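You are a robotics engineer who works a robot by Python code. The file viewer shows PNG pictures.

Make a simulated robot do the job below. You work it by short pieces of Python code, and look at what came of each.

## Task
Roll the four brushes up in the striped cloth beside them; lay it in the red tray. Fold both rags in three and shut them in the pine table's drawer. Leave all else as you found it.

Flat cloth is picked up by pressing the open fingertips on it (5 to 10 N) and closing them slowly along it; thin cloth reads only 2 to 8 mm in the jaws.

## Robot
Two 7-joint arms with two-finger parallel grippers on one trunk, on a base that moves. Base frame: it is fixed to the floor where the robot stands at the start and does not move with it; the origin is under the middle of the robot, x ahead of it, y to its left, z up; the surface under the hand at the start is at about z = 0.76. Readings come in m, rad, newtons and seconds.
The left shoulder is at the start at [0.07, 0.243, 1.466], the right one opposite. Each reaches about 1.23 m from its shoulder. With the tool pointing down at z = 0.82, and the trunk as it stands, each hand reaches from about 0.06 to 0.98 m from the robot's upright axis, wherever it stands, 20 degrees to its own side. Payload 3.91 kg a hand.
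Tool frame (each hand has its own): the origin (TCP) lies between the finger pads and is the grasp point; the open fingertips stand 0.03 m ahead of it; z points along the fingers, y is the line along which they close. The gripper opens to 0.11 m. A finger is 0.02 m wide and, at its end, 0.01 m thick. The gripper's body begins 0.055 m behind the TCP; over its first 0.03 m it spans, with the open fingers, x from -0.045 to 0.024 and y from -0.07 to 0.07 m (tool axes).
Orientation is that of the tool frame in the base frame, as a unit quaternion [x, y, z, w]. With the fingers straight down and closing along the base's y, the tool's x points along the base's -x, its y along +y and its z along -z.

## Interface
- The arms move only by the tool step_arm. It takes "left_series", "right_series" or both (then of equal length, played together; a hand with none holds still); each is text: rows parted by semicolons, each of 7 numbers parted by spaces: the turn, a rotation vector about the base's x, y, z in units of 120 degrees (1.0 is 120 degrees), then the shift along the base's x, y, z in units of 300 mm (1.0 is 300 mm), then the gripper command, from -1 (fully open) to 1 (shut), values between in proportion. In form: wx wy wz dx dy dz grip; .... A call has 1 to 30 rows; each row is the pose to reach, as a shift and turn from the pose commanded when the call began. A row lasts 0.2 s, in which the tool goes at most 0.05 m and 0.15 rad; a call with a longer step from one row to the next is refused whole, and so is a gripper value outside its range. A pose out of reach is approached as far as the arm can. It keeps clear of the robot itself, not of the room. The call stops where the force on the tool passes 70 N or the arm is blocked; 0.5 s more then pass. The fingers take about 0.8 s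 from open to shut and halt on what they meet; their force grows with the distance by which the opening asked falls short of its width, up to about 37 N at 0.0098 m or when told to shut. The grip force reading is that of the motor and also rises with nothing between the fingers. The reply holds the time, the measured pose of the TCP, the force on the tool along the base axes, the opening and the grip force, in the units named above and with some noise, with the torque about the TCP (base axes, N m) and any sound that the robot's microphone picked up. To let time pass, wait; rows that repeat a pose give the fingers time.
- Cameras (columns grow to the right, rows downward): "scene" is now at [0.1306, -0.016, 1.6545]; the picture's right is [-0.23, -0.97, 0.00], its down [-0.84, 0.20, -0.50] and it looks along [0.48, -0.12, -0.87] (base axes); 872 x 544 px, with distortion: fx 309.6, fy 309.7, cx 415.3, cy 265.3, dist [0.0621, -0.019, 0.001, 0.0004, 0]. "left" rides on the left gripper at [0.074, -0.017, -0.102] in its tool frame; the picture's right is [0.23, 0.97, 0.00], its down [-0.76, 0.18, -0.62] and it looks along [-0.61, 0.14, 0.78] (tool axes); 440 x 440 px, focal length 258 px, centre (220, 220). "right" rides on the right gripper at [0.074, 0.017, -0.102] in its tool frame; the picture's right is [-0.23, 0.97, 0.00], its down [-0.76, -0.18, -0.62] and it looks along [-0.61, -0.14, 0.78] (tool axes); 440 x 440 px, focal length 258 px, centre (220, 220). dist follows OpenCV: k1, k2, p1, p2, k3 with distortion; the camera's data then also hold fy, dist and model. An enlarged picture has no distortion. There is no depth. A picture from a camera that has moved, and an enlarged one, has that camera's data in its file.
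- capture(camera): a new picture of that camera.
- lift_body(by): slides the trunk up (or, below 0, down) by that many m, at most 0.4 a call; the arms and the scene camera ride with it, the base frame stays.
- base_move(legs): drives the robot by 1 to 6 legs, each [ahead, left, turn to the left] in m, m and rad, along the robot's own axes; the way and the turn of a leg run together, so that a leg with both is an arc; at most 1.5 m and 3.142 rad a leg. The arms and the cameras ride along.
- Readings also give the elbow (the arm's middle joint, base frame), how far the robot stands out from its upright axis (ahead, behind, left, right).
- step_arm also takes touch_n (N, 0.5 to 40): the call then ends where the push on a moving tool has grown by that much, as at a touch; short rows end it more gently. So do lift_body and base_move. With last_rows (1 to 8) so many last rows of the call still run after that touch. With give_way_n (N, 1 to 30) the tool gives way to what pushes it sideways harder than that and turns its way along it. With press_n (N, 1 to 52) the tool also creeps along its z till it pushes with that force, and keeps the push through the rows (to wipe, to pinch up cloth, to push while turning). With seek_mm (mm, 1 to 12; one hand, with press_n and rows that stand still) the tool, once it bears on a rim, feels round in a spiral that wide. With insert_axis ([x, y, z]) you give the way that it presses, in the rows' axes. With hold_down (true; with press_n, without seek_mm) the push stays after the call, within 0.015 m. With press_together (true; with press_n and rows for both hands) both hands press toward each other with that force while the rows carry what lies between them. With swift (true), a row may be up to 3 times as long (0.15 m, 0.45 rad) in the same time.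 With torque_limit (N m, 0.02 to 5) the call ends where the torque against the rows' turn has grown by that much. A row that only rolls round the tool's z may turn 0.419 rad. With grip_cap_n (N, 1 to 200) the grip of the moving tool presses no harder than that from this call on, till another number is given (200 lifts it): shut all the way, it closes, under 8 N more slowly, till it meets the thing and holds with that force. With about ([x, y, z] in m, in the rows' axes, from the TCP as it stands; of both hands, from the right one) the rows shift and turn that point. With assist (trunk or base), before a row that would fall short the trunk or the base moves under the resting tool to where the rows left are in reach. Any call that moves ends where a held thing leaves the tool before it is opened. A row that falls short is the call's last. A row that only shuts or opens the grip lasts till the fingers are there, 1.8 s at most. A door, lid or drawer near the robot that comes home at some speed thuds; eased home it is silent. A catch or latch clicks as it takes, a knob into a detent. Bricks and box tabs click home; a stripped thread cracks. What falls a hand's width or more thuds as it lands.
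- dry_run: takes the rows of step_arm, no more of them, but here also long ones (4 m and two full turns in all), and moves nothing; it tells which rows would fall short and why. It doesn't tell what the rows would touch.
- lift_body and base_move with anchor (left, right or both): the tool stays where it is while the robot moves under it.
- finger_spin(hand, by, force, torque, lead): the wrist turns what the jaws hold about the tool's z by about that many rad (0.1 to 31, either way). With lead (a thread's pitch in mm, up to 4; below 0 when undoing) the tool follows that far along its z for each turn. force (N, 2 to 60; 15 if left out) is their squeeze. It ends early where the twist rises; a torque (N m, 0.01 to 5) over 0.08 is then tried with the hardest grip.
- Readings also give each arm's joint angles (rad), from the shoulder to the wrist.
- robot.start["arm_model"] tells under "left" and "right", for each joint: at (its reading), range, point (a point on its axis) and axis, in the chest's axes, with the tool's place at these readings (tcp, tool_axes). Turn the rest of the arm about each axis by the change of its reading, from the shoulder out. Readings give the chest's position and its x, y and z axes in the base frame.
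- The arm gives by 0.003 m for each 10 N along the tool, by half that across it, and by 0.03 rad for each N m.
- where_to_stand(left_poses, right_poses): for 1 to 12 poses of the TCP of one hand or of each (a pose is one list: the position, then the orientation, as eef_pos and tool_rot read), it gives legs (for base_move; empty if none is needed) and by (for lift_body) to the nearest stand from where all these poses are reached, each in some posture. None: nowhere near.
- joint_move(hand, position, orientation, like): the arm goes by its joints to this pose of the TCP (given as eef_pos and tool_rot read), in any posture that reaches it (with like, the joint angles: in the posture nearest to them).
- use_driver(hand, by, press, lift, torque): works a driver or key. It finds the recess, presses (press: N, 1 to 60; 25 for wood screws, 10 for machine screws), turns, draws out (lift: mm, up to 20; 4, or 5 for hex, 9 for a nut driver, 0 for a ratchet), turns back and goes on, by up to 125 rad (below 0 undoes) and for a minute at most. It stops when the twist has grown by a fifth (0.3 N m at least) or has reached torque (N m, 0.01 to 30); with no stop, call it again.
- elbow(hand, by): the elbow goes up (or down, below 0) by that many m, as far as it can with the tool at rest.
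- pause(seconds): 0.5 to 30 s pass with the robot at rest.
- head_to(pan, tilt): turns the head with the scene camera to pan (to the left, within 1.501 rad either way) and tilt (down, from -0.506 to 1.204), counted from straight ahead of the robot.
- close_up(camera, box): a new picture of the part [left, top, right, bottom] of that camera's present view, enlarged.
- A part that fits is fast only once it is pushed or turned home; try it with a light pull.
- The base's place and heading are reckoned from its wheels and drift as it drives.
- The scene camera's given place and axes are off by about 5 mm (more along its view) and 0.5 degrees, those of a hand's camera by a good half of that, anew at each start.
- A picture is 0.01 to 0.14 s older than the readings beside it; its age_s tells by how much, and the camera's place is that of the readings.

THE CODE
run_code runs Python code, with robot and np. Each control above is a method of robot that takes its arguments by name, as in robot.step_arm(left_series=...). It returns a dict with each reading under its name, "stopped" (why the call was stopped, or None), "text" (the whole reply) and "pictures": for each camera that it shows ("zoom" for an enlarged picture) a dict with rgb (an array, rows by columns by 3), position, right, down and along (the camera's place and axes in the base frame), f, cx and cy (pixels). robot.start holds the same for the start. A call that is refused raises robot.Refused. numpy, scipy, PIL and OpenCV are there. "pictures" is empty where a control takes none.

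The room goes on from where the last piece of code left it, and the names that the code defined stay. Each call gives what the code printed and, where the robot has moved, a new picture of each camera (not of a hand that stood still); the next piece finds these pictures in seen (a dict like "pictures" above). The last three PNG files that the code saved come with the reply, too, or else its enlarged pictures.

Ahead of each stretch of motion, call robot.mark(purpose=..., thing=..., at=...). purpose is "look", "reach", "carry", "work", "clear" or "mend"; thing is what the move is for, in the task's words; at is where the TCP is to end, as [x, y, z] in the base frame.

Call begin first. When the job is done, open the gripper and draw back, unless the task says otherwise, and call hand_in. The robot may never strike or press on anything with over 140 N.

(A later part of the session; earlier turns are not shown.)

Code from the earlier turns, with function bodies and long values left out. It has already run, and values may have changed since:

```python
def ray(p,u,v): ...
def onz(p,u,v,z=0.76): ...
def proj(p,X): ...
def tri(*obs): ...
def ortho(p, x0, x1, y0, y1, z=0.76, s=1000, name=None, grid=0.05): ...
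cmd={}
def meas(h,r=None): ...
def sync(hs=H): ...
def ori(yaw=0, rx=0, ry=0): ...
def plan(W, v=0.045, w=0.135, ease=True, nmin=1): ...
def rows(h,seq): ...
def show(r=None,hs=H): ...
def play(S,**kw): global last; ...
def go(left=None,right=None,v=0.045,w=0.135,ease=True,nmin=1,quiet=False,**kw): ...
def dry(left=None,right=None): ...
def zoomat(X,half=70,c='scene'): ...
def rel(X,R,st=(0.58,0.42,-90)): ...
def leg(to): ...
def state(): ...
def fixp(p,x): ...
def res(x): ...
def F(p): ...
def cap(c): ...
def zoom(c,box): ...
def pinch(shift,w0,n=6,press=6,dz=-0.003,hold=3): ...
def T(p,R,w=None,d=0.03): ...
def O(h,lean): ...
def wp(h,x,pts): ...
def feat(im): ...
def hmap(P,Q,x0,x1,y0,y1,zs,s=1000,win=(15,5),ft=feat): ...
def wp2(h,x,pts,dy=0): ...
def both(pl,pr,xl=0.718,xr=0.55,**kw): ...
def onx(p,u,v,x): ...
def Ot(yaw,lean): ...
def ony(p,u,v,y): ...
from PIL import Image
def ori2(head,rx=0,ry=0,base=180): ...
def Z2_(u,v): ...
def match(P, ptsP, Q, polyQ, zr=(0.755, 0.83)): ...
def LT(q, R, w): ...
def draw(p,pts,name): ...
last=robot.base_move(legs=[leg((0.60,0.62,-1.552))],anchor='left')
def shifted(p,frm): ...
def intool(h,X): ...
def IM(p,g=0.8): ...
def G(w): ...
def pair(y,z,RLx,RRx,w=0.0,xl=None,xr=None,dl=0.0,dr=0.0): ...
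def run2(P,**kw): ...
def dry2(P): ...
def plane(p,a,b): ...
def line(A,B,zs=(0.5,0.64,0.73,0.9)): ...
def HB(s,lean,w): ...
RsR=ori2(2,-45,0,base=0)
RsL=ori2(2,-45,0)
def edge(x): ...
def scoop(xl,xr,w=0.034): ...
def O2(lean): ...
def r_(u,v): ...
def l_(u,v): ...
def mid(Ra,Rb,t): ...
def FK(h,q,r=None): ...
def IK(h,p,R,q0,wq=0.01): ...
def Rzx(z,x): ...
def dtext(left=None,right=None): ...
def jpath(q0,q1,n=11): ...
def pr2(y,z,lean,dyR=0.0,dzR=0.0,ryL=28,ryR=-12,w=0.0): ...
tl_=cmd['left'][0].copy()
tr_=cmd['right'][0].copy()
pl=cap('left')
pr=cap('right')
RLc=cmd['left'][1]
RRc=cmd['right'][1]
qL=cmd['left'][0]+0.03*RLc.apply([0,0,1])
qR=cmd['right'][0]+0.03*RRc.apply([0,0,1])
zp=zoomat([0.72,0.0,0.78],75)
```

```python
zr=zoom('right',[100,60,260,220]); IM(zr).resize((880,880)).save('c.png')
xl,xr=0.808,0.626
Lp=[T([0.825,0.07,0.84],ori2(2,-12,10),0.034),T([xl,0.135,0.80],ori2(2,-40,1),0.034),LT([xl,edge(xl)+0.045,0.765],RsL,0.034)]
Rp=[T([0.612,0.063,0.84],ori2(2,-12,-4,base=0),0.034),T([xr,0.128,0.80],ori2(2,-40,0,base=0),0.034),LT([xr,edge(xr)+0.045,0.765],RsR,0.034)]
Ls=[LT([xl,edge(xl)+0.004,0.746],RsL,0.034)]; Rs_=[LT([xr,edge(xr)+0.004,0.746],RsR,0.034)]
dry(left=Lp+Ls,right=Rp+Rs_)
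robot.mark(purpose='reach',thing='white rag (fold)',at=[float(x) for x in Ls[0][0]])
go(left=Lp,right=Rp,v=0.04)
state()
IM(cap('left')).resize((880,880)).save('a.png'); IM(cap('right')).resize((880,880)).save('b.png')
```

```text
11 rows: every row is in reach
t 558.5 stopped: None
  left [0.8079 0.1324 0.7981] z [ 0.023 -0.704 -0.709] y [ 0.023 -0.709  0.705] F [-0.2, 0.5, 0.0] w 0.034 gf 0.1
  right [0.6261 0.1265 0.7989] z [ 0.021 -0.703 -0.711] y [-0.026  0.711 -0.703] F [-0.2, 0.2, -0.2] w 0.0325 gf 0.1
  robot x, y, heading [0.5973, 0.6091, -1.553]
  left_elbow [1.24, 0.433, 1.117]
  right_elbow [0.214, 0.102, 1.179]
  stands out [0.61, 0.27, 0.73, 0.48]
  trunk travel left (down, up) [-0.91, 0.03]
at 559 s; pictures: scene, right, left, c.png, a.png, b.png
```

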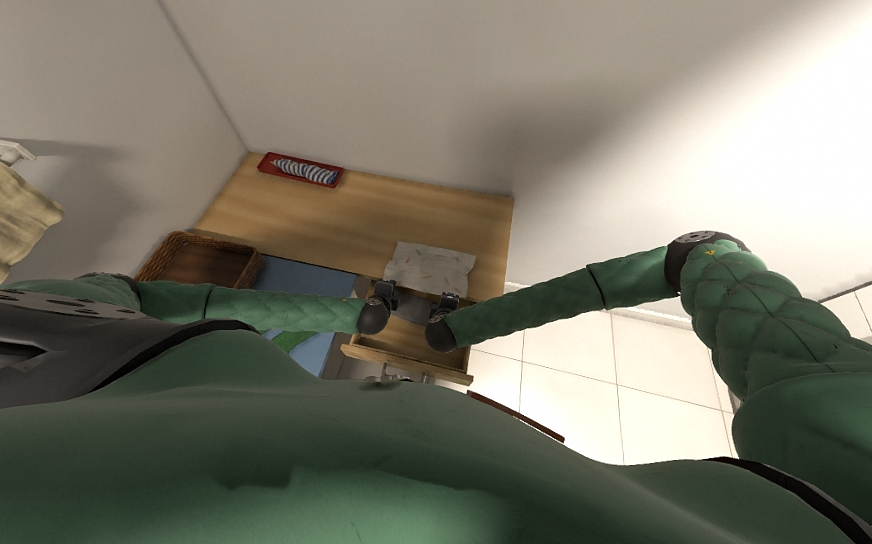

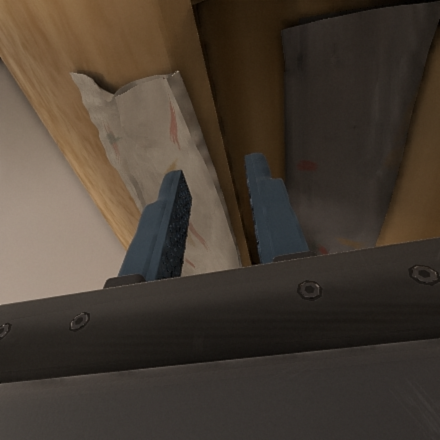

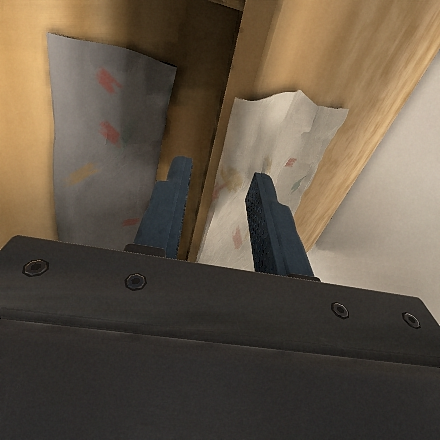

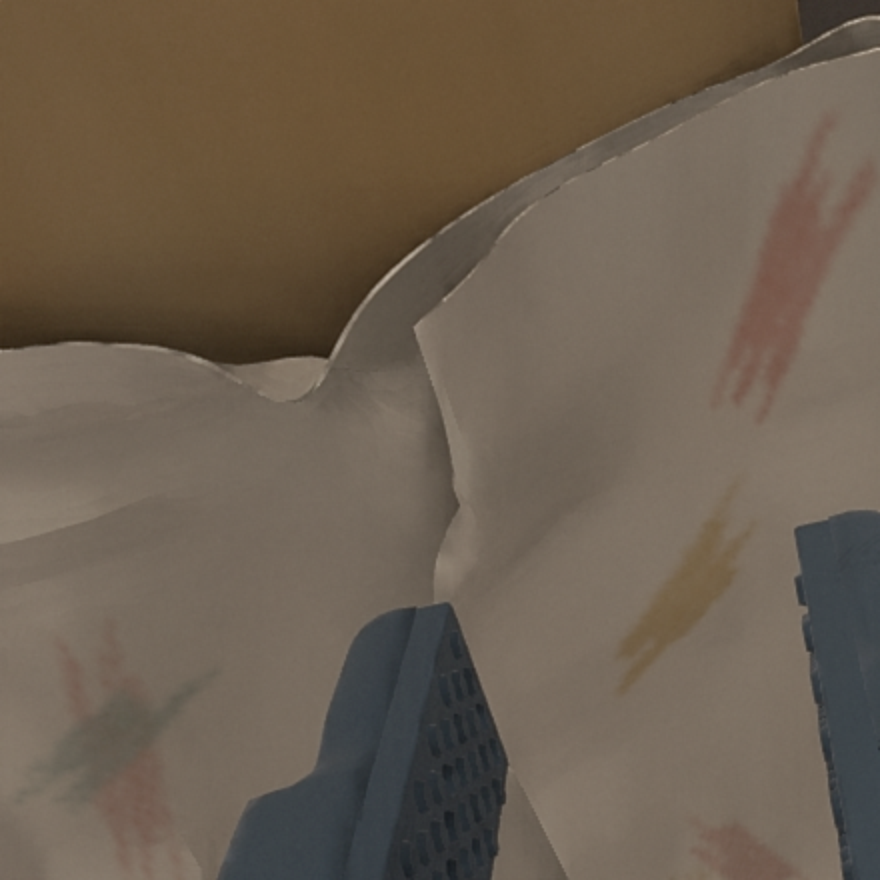

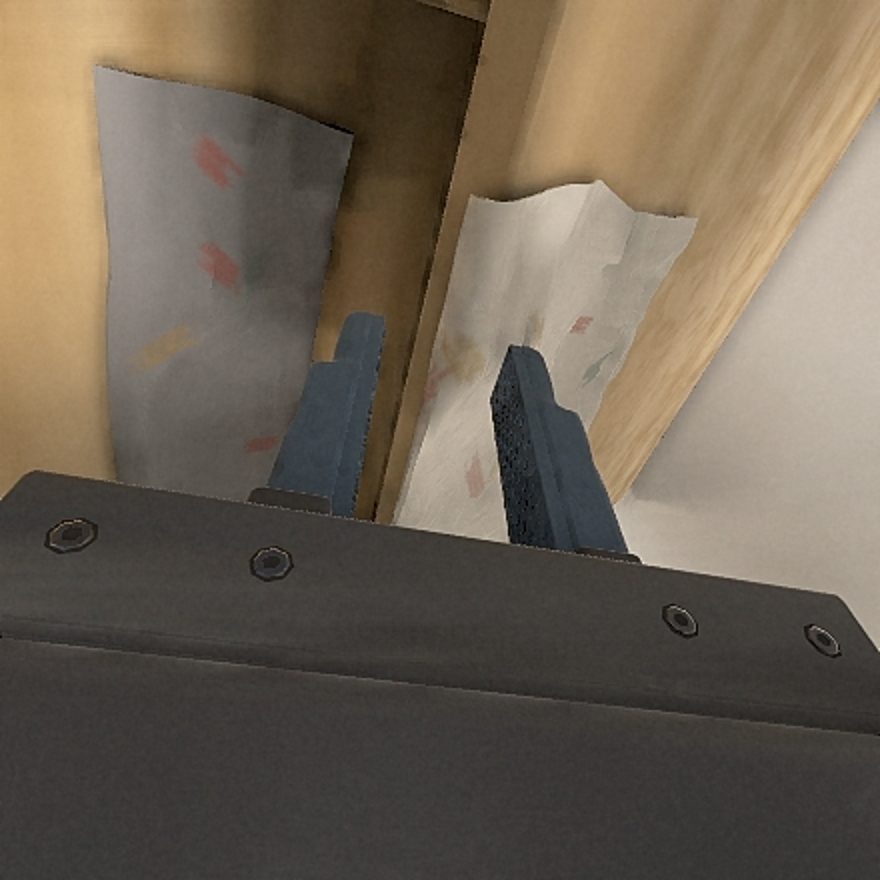

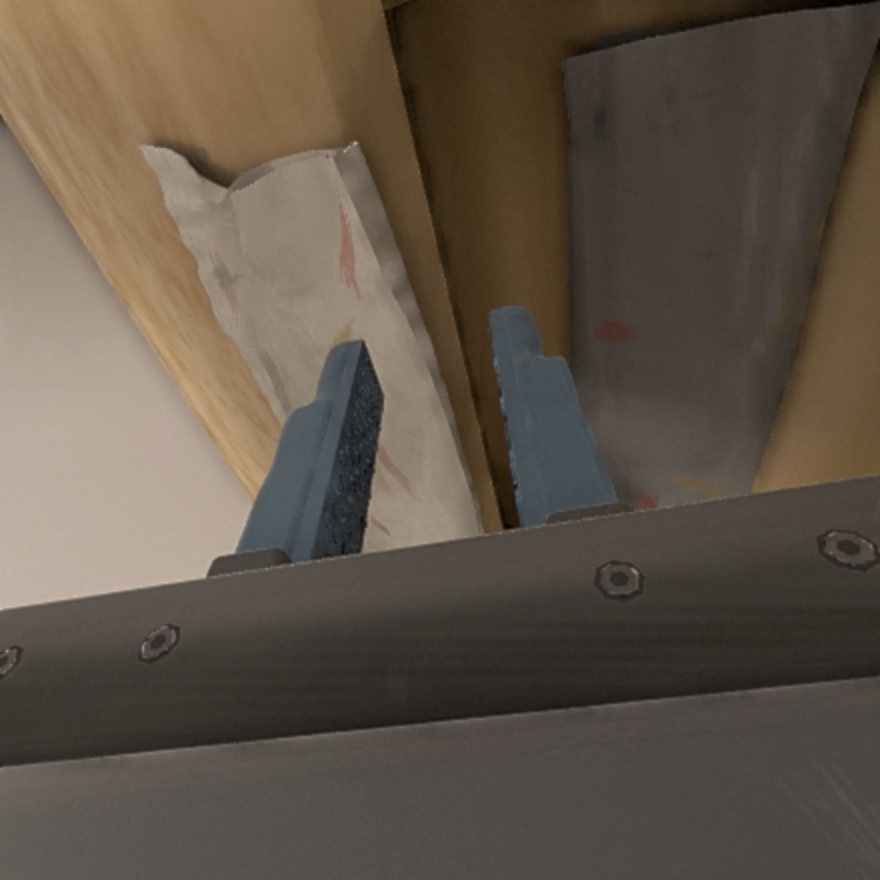

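```python
pl=cap('left'); pr=cap('right')
print('L',tri((pl,235.5,97),(zp,345/2,764/2)))
print('R',tri((pr,179,72),(zp,1314/2,947/2)))
print(edge(0.85),edge(0.578))
```

```text
L (array([0.8484, 0.0924, 0.7556]), [0.0002786875846837322, 0.0002786875846838062])
R (array([0.575 , 0.0792, 0.7653]), [0.002594682435270304, 0.0025946824352703953])
0.079375 0.06985499999999999
at 559 s; pictures: none, as the robot has not moved
```

```python
scoop(xl,xr)
zl=zoom('left',[130,70,330,270]); zr=zoom('right',[110,70,310,270])
IM(zl).resize((880,880)).save('a.png'); IM(zr).resize((880,880)).save('b.png')
```

```text
t 561.4 stopped: None
  left [0.8074 0.0906 0.792 ] z [ 0.023 -0.704 -0.709] y [ 0.023 -0.709  0.705] F [-0.1, 0.0, -0.4] w 0.034 gf 0.1
  right [0.6254 0.0837 0.7925] z [ 0.021 -0.701 -0.713] y [-0.026  0.712 -0.702] F [-0.1, 0.2, -0.2] w 0.0325 gf 0.1
at 561 s; pictures: scene, right, left, a.png, b.png
```

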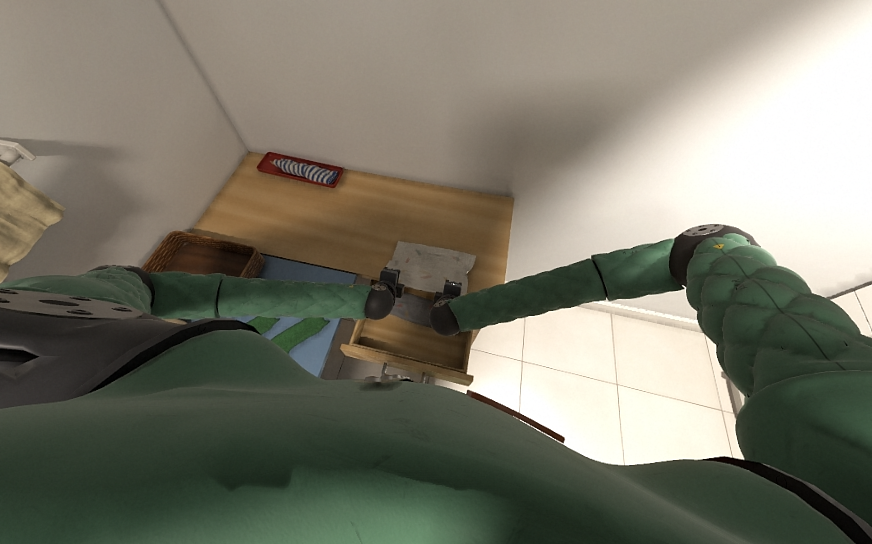

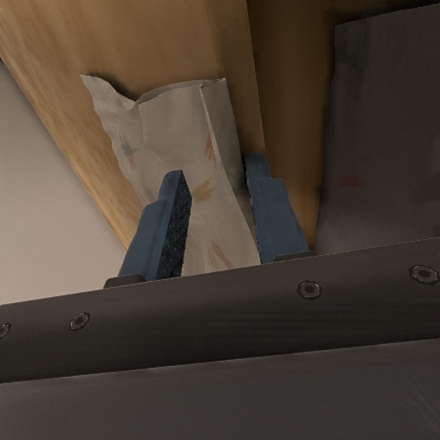

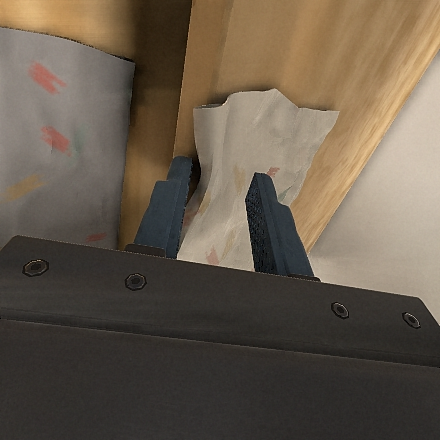

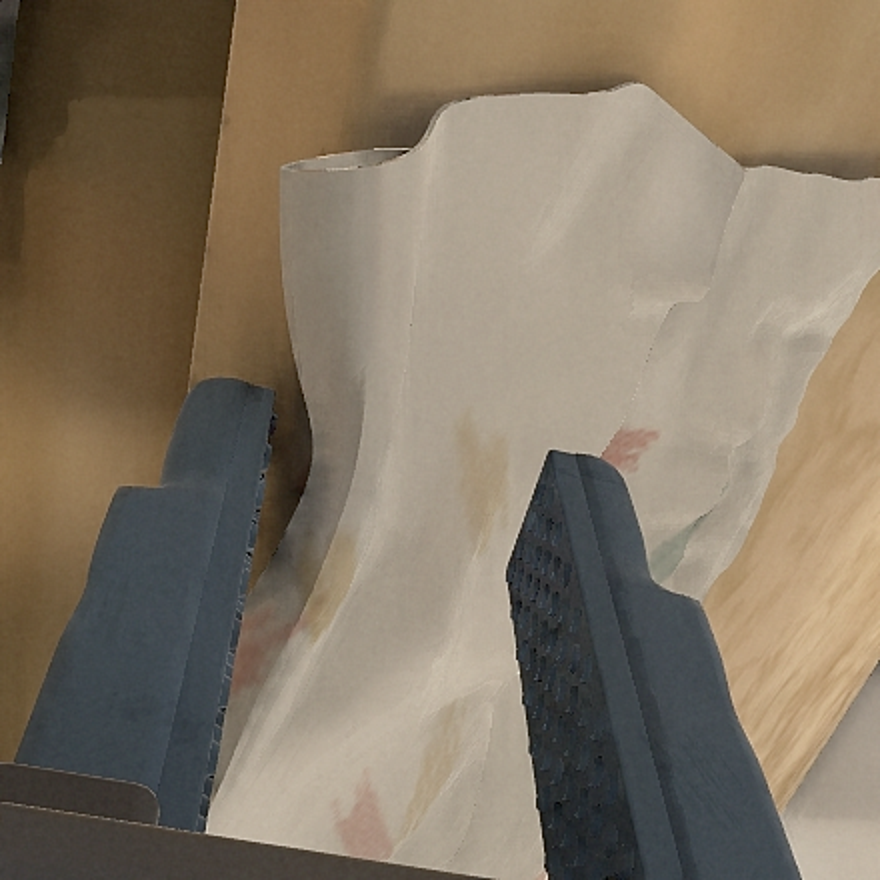

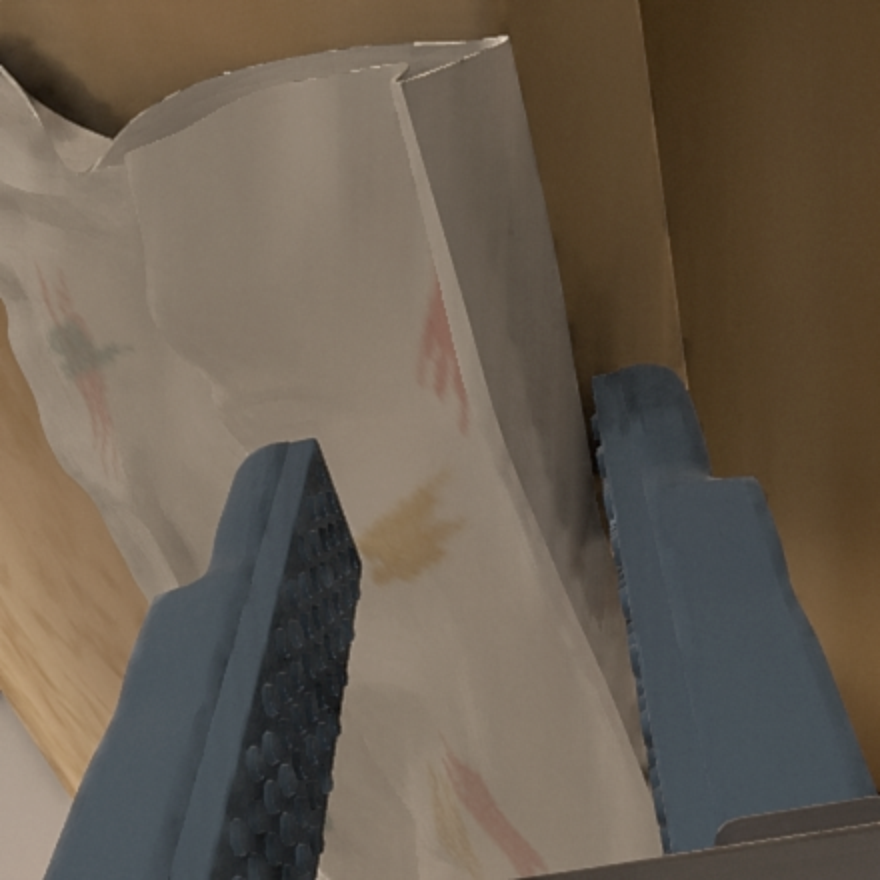

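```python
zp2=zoomat([0.72,0.03,0.77],60); IM(zp2).resize((1744,1090)).save('c.png')
ortho(zp2,0.52,0.92,-0.18,0.14,0.765,2500,'a.png')
from PIL import ImageDraw
im=Image.new('RGB',(1760,880))
for k,(z_,xs) in enumerate(((zl,(0.85,0.79)),(zr,(0.575,0.64)))):
    I=IM(z_).resize((880,880)); d=ImageDraw.Draw(I)
    for dy,zz,col in ((0,0.76,'red'),(0.012,0.76,'yellow'),(0.012,0.77,'cyan'),(0,0.775,'lime')):
        X=np.array([[x,edge(x)+dy,zz] for x in np.linspace(xs[0],xs[1],7)]); uv=proj(z_,X)*2
        for u,v in uv: d.ellipse([u-3,v-3,u+3,v+3],fill=col)
    im.paste(I,(880*k,0))
im.save('b.png')
```

```text
at 561 s; pictures: c.png, a.png, b.png
```

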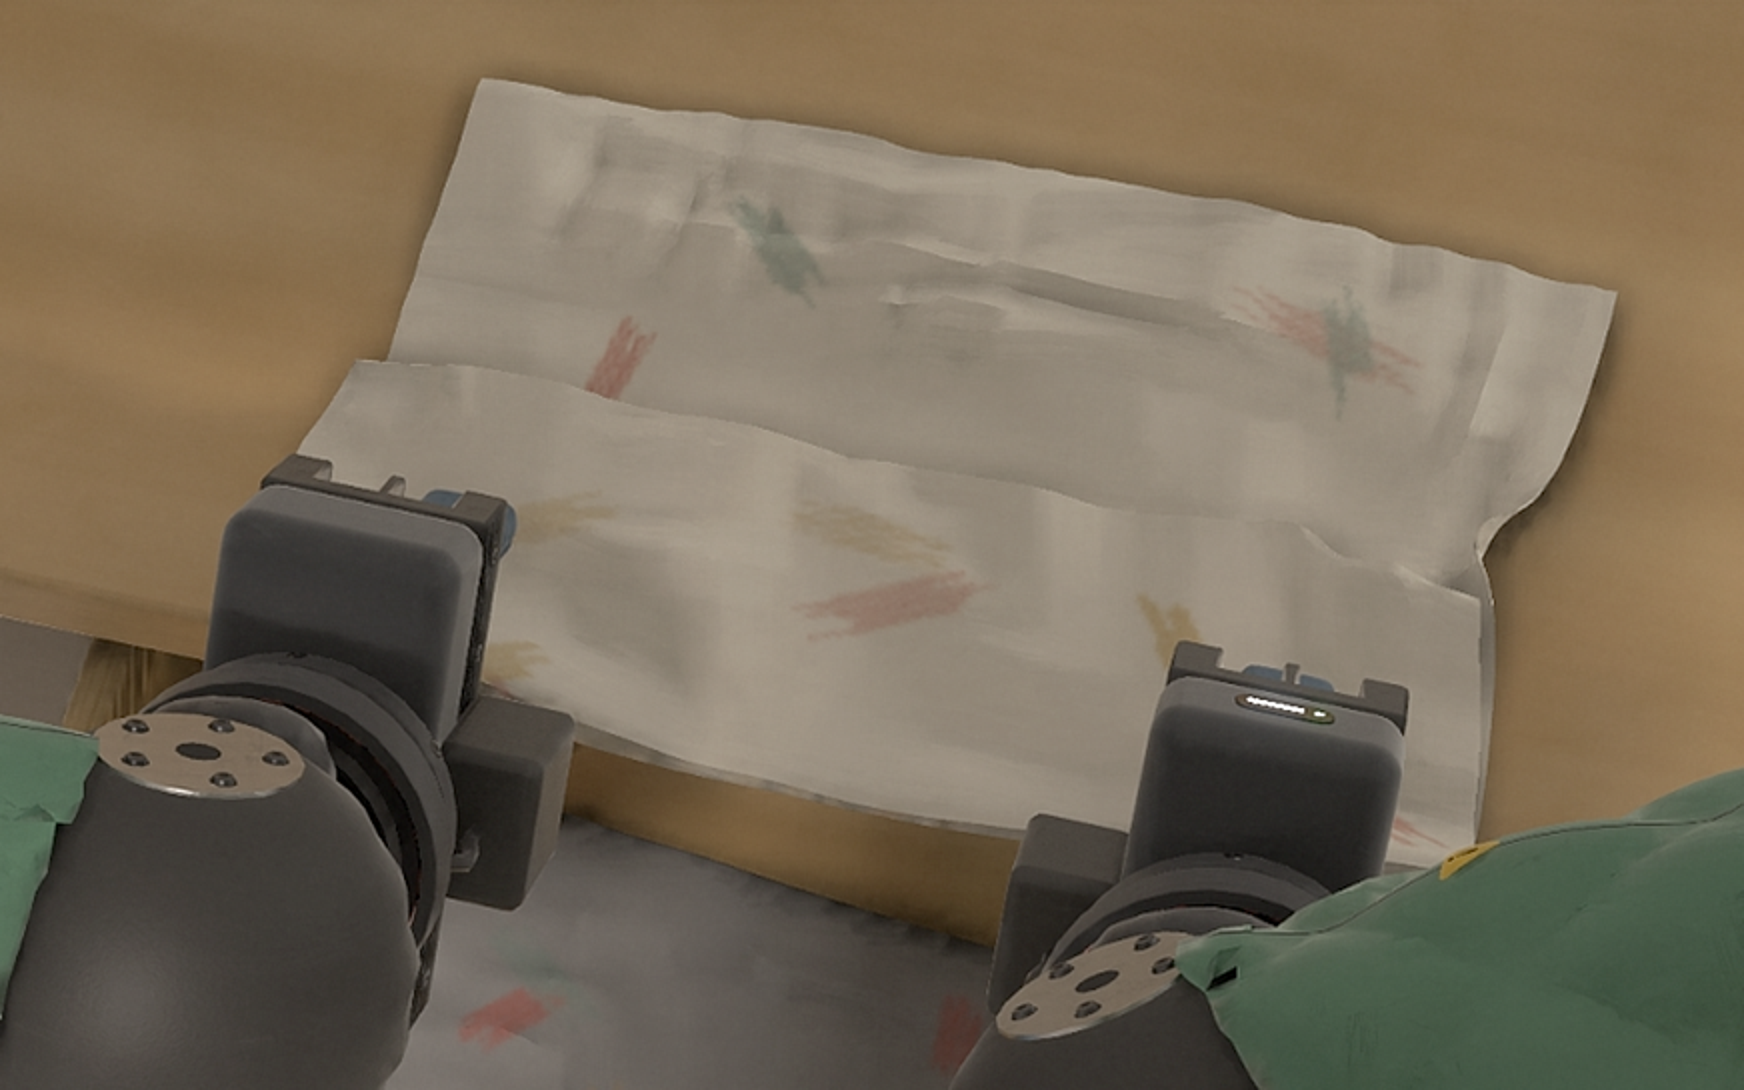

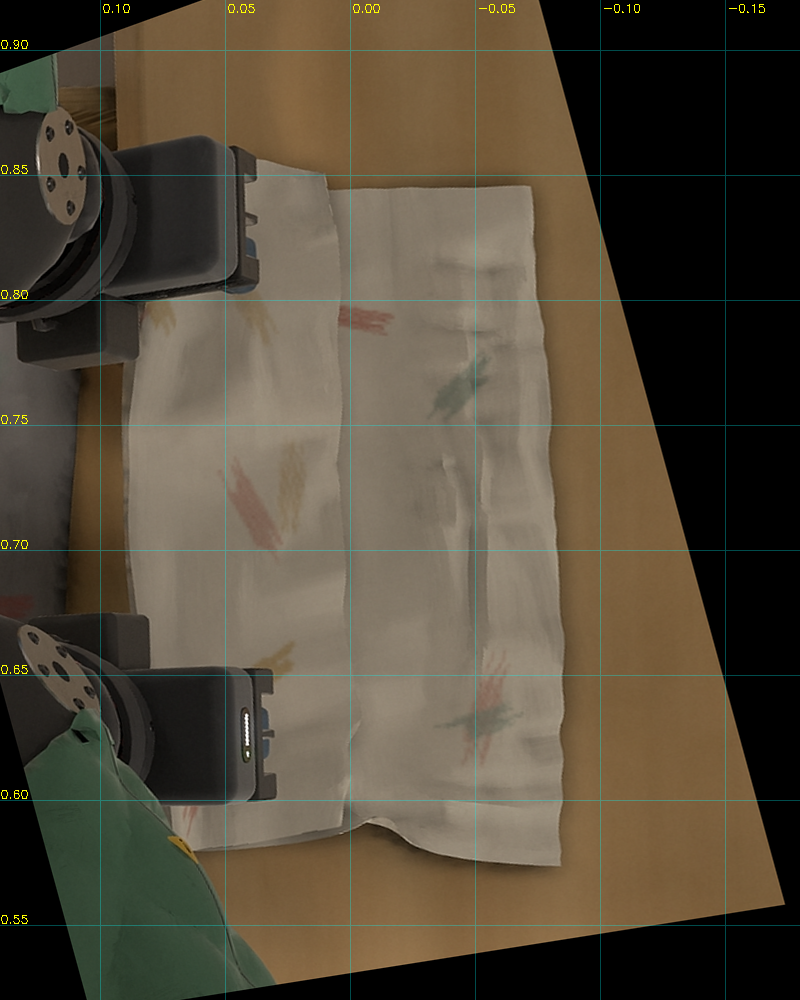

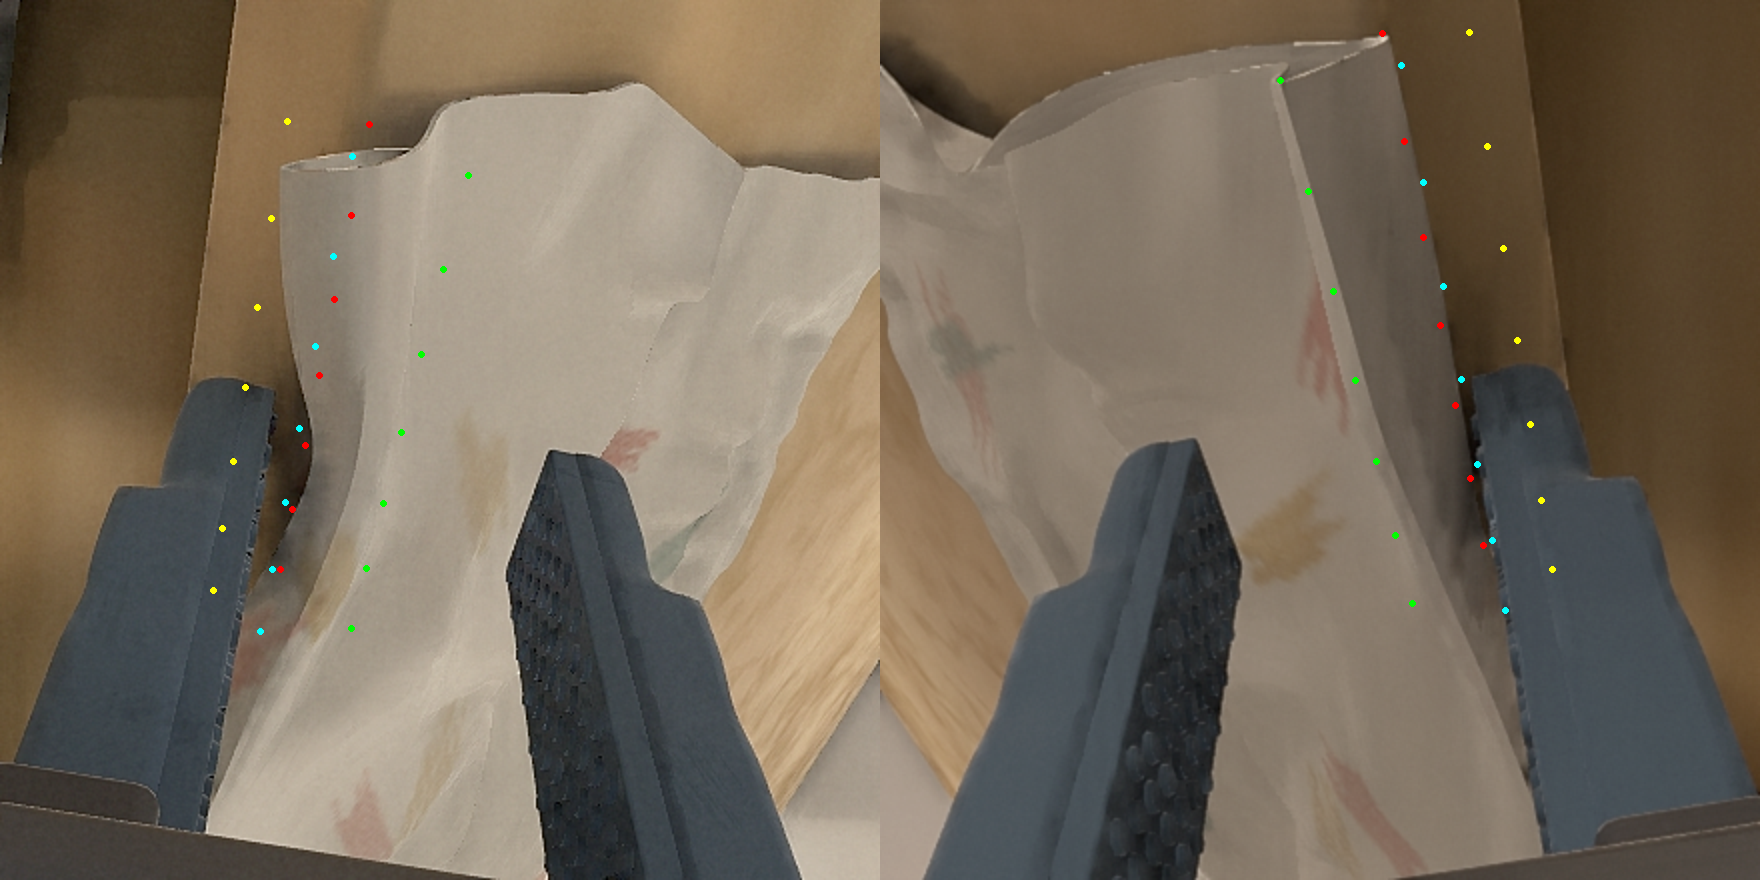

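```python
go(left=[T([xl,edge(xl)-0.005,0.767],RsL,0.0)],right=[T([xr,edge(xr)-0.005,0.767],RsR,0.0)],nmin=5)
zl=zoom('left',[130,70,330,270]); zr=zoom('right',[110,70,310,270])
im=Image.new('RGB',(1760,880)); im.paste(IM(zl).resize((880,880)),(0,0)); im.paste(IM(zr).resize((880,880)),(880,0)); im.save('b.png')
```

```text
t 567.5 stopped: None
  left [0.8073 0.0944 0.788 ] z [ 0.021 -0.705 -0.709] y [ 0.024 -0.709  0.705] F [-0.2, -0.1, -0.3] w 0.0085 gf 15.1
  right [0.6258 0.0878 0.7899] z [ 0.021 -0.705 -0.709] y [-0.024  0.709 -0.705] F [-0.1, -0.5, 2.4] w 0.0022 gf 37.0
at 567 s; pictures: scene, right, left, b.png
```

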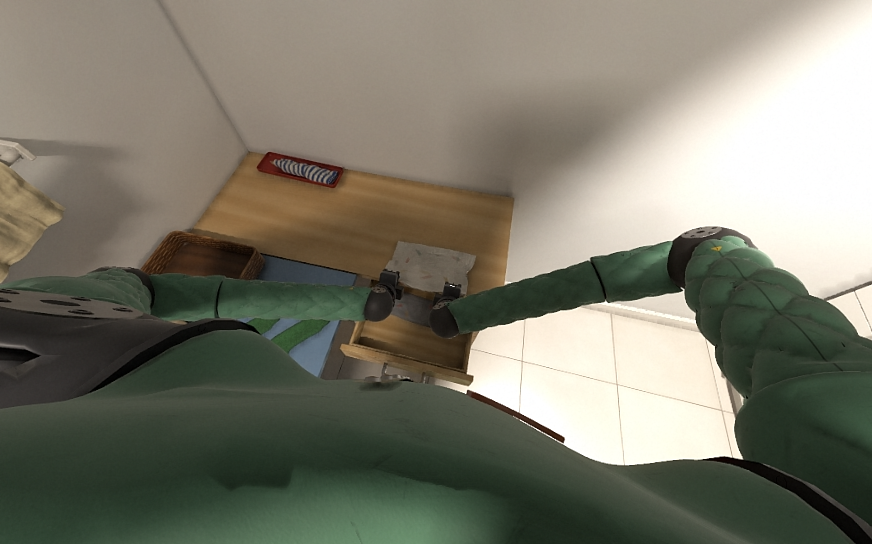

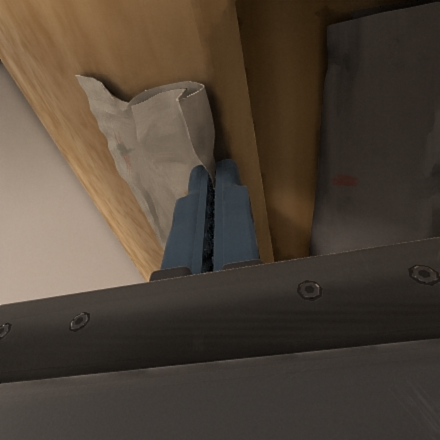

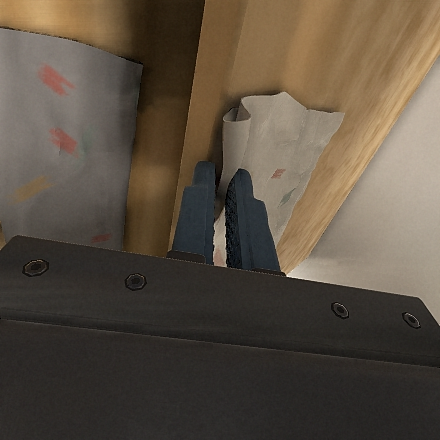

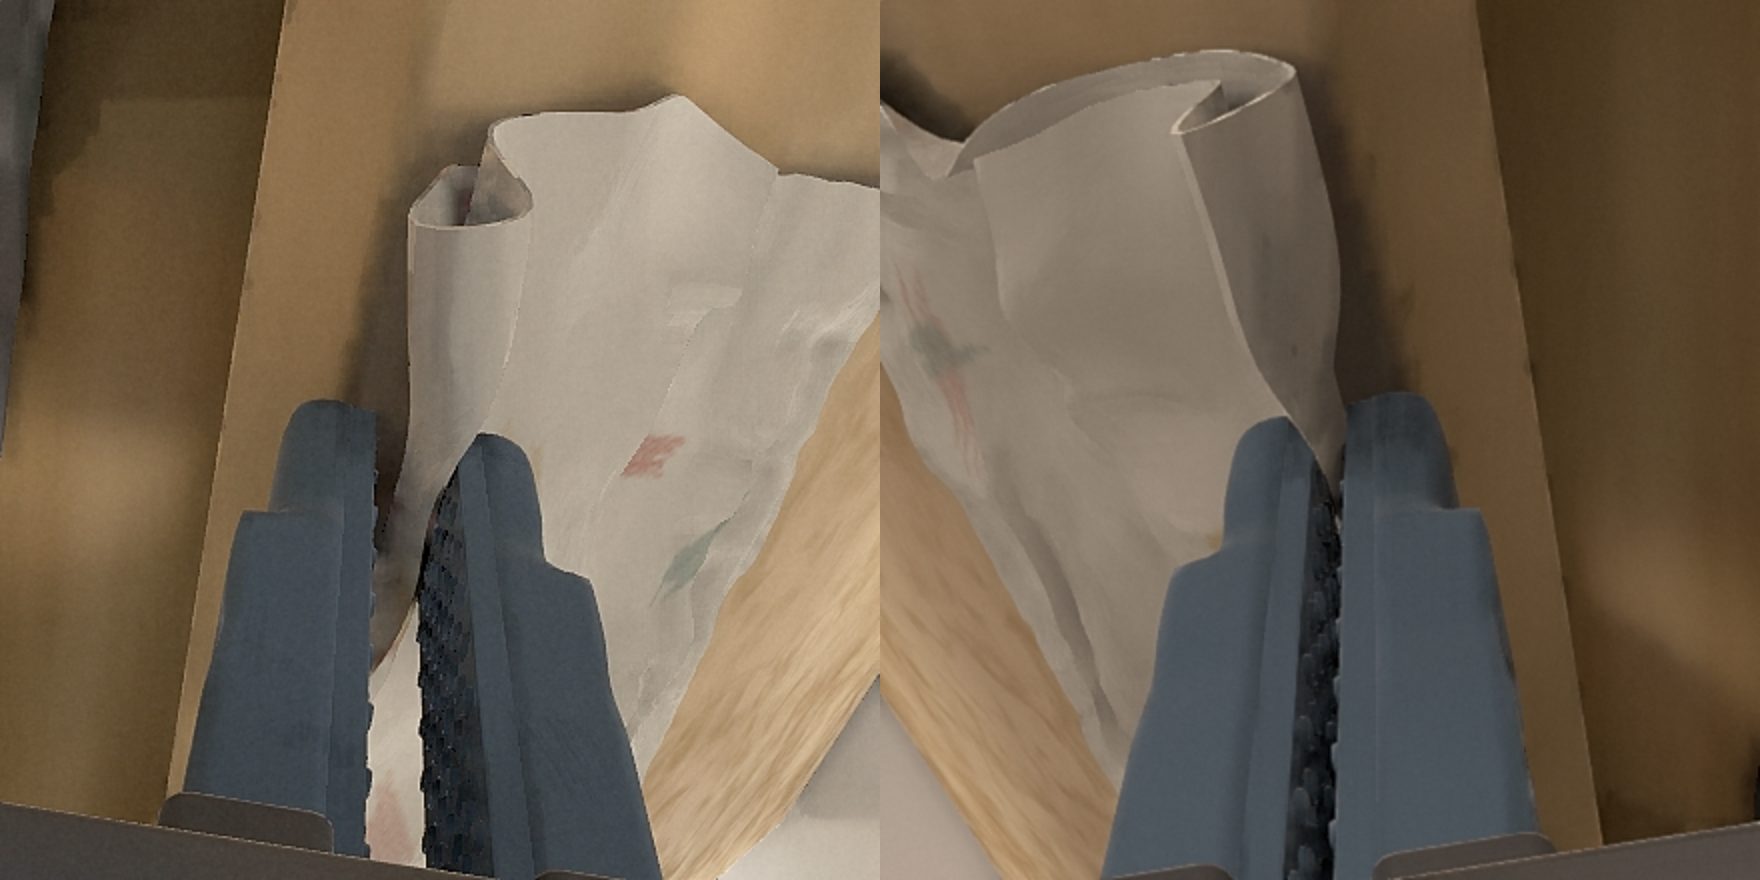

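```python
XL,XR=xl,xr
robot.mark(purpose='carry',thing='white rag (to the drawer)',at=[xl,0.1,0.81])
run2([pair(0.080,0.787,*O2(-43))],v=0.01)
zl=zoom('left',[130,70,330,270]); zr=zoom('right',[110,70,310,270])
im=Image.new('RGB',(1760,880)); im.paste(IM(zl).resize((880,880)),(0,0)); im.paste(IM(zr).resize((880,880)),(880,0)); im.save('b.png')
zp2=zoomat([0.72,0.03,0.77],60); IM(zp2).save('c.png')
```

```text
t 568.4 stopped: None
  left [0.8077 0.1043 0.8088] z [ 0.017 -0.683 -0.731] y [ 0.028 -0.73   0.683] F [-0.1, -0.2, -0.1] w 0.0085 gf 15.1
  right [0.6258 0.0983 0.8093] z [ 0.021 -0.681 -0.732] y [-0.026  0.731 -0.682] F [-0.2, 0.1, -0.2] w 0.0022 gf 37.0
at 569 s; pictures: scene, right, left, b.png, c.png
```

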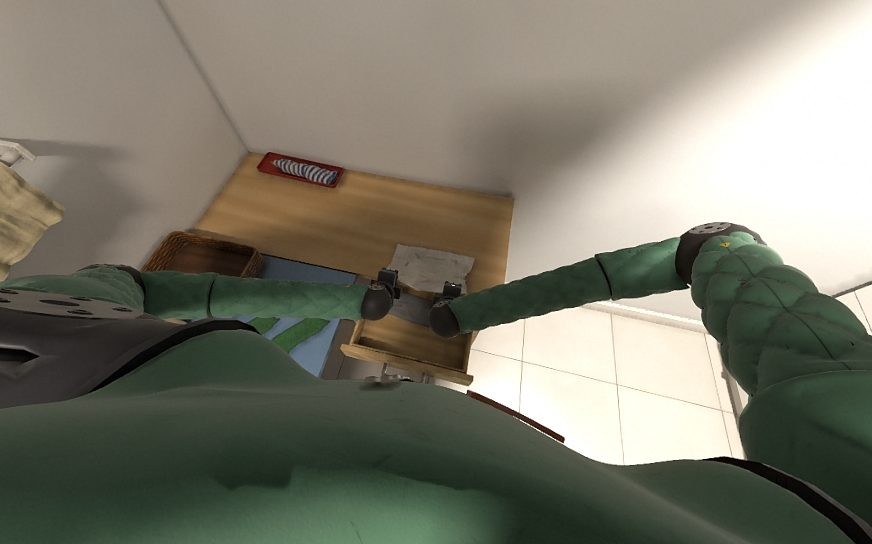

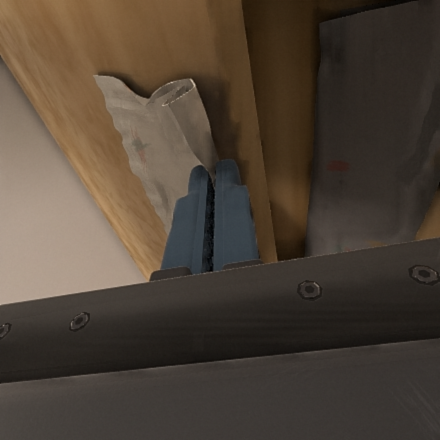

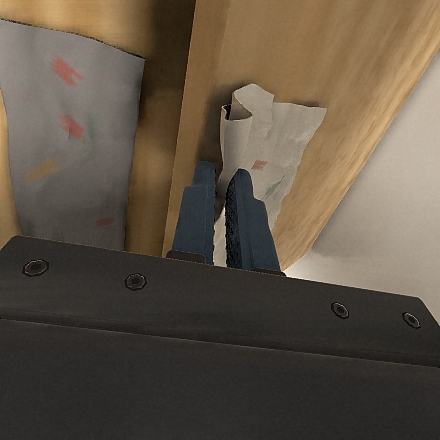

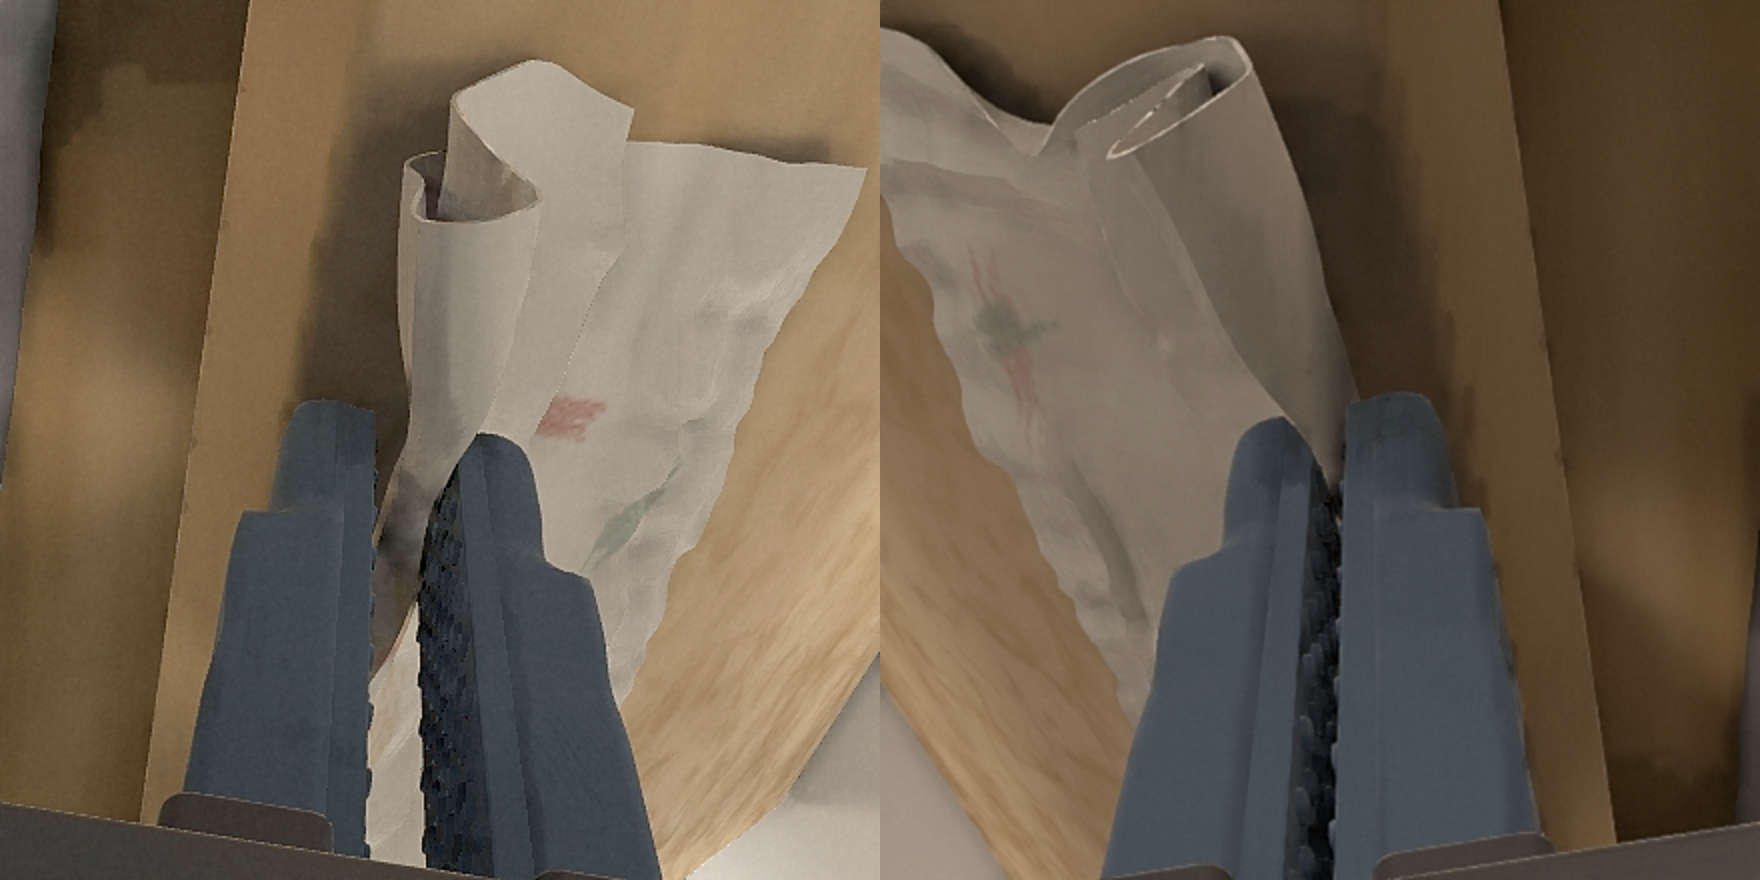

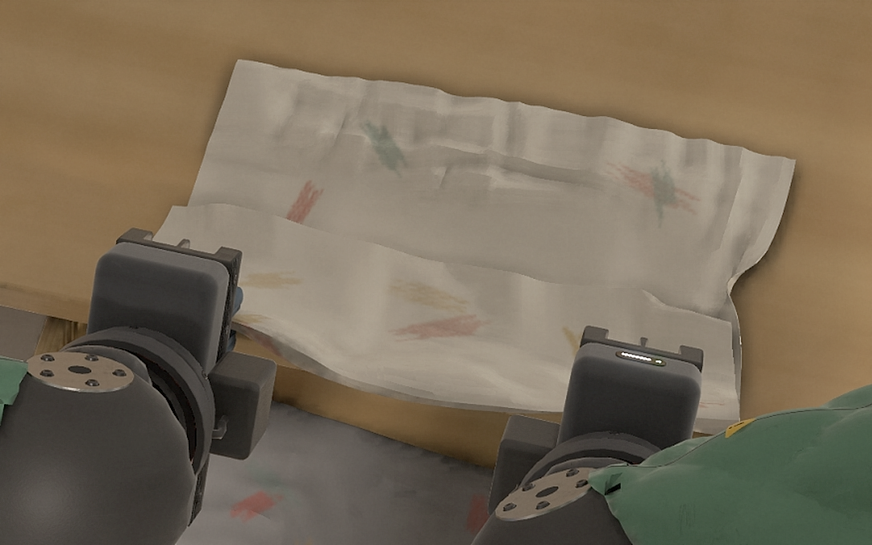

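```python
def UT(q,R,w):
    c=R.apply([0,1,0]); c=c if c[2]>0 else -c
    return T(np.array(q,float)-c*w/2,R,w)
Ra_,Rb_=O2(-45)
robot.mark(purpose='mend',thing='white rag (curled fold)',at=[xl,0.125,0.785])
go(left=[T([xl,edge(xl)+0.006,0.772],Ra_,0.0)],right=[T([xr,edge(xr)+0.006,0.772],Rb_,0.0)],v=0.01,quiet=True)
go(left=[UT([xl,edge(xl)+0.003,0.773],Ra_,0.03)],right=[UT([xr,edge(xr)+0.004,0.772],Rb_,0.03)],nmin=4)
zl=zoom('left',[130,70,330,270]); zr=zoom('right',[110,70,310,270])
im=Image.new('RGB',(1760,880)); im.paste(IM(zl).resize((880,880)),(0,0)); im.paste(IM(zr).resize((880,880)),(880,0)); im.save('b.png')
zp2=zoomat([0.72,0.03,0.77],60); IM(zp2).save('c.png')
```

```text
t 570.4 stopped: None
  left [0.807  0.1126 0.783 ] z [ 0.02  -0.709 -0.705] y [ 0.026 -0.704  0.709] F [-0.4, -0.1, -0.1] w 0.0295 gf 0.1
  right [0.6249 0.1079 0.7829] z [ 0.021 -0.703 -0.711] y [-0.024  0.711 -0.703] F [-0.2, 0.1, 0.2] w 0.03 gf 0.1
at 570 s; pictures: scene, right, left, b.png, c.png
```

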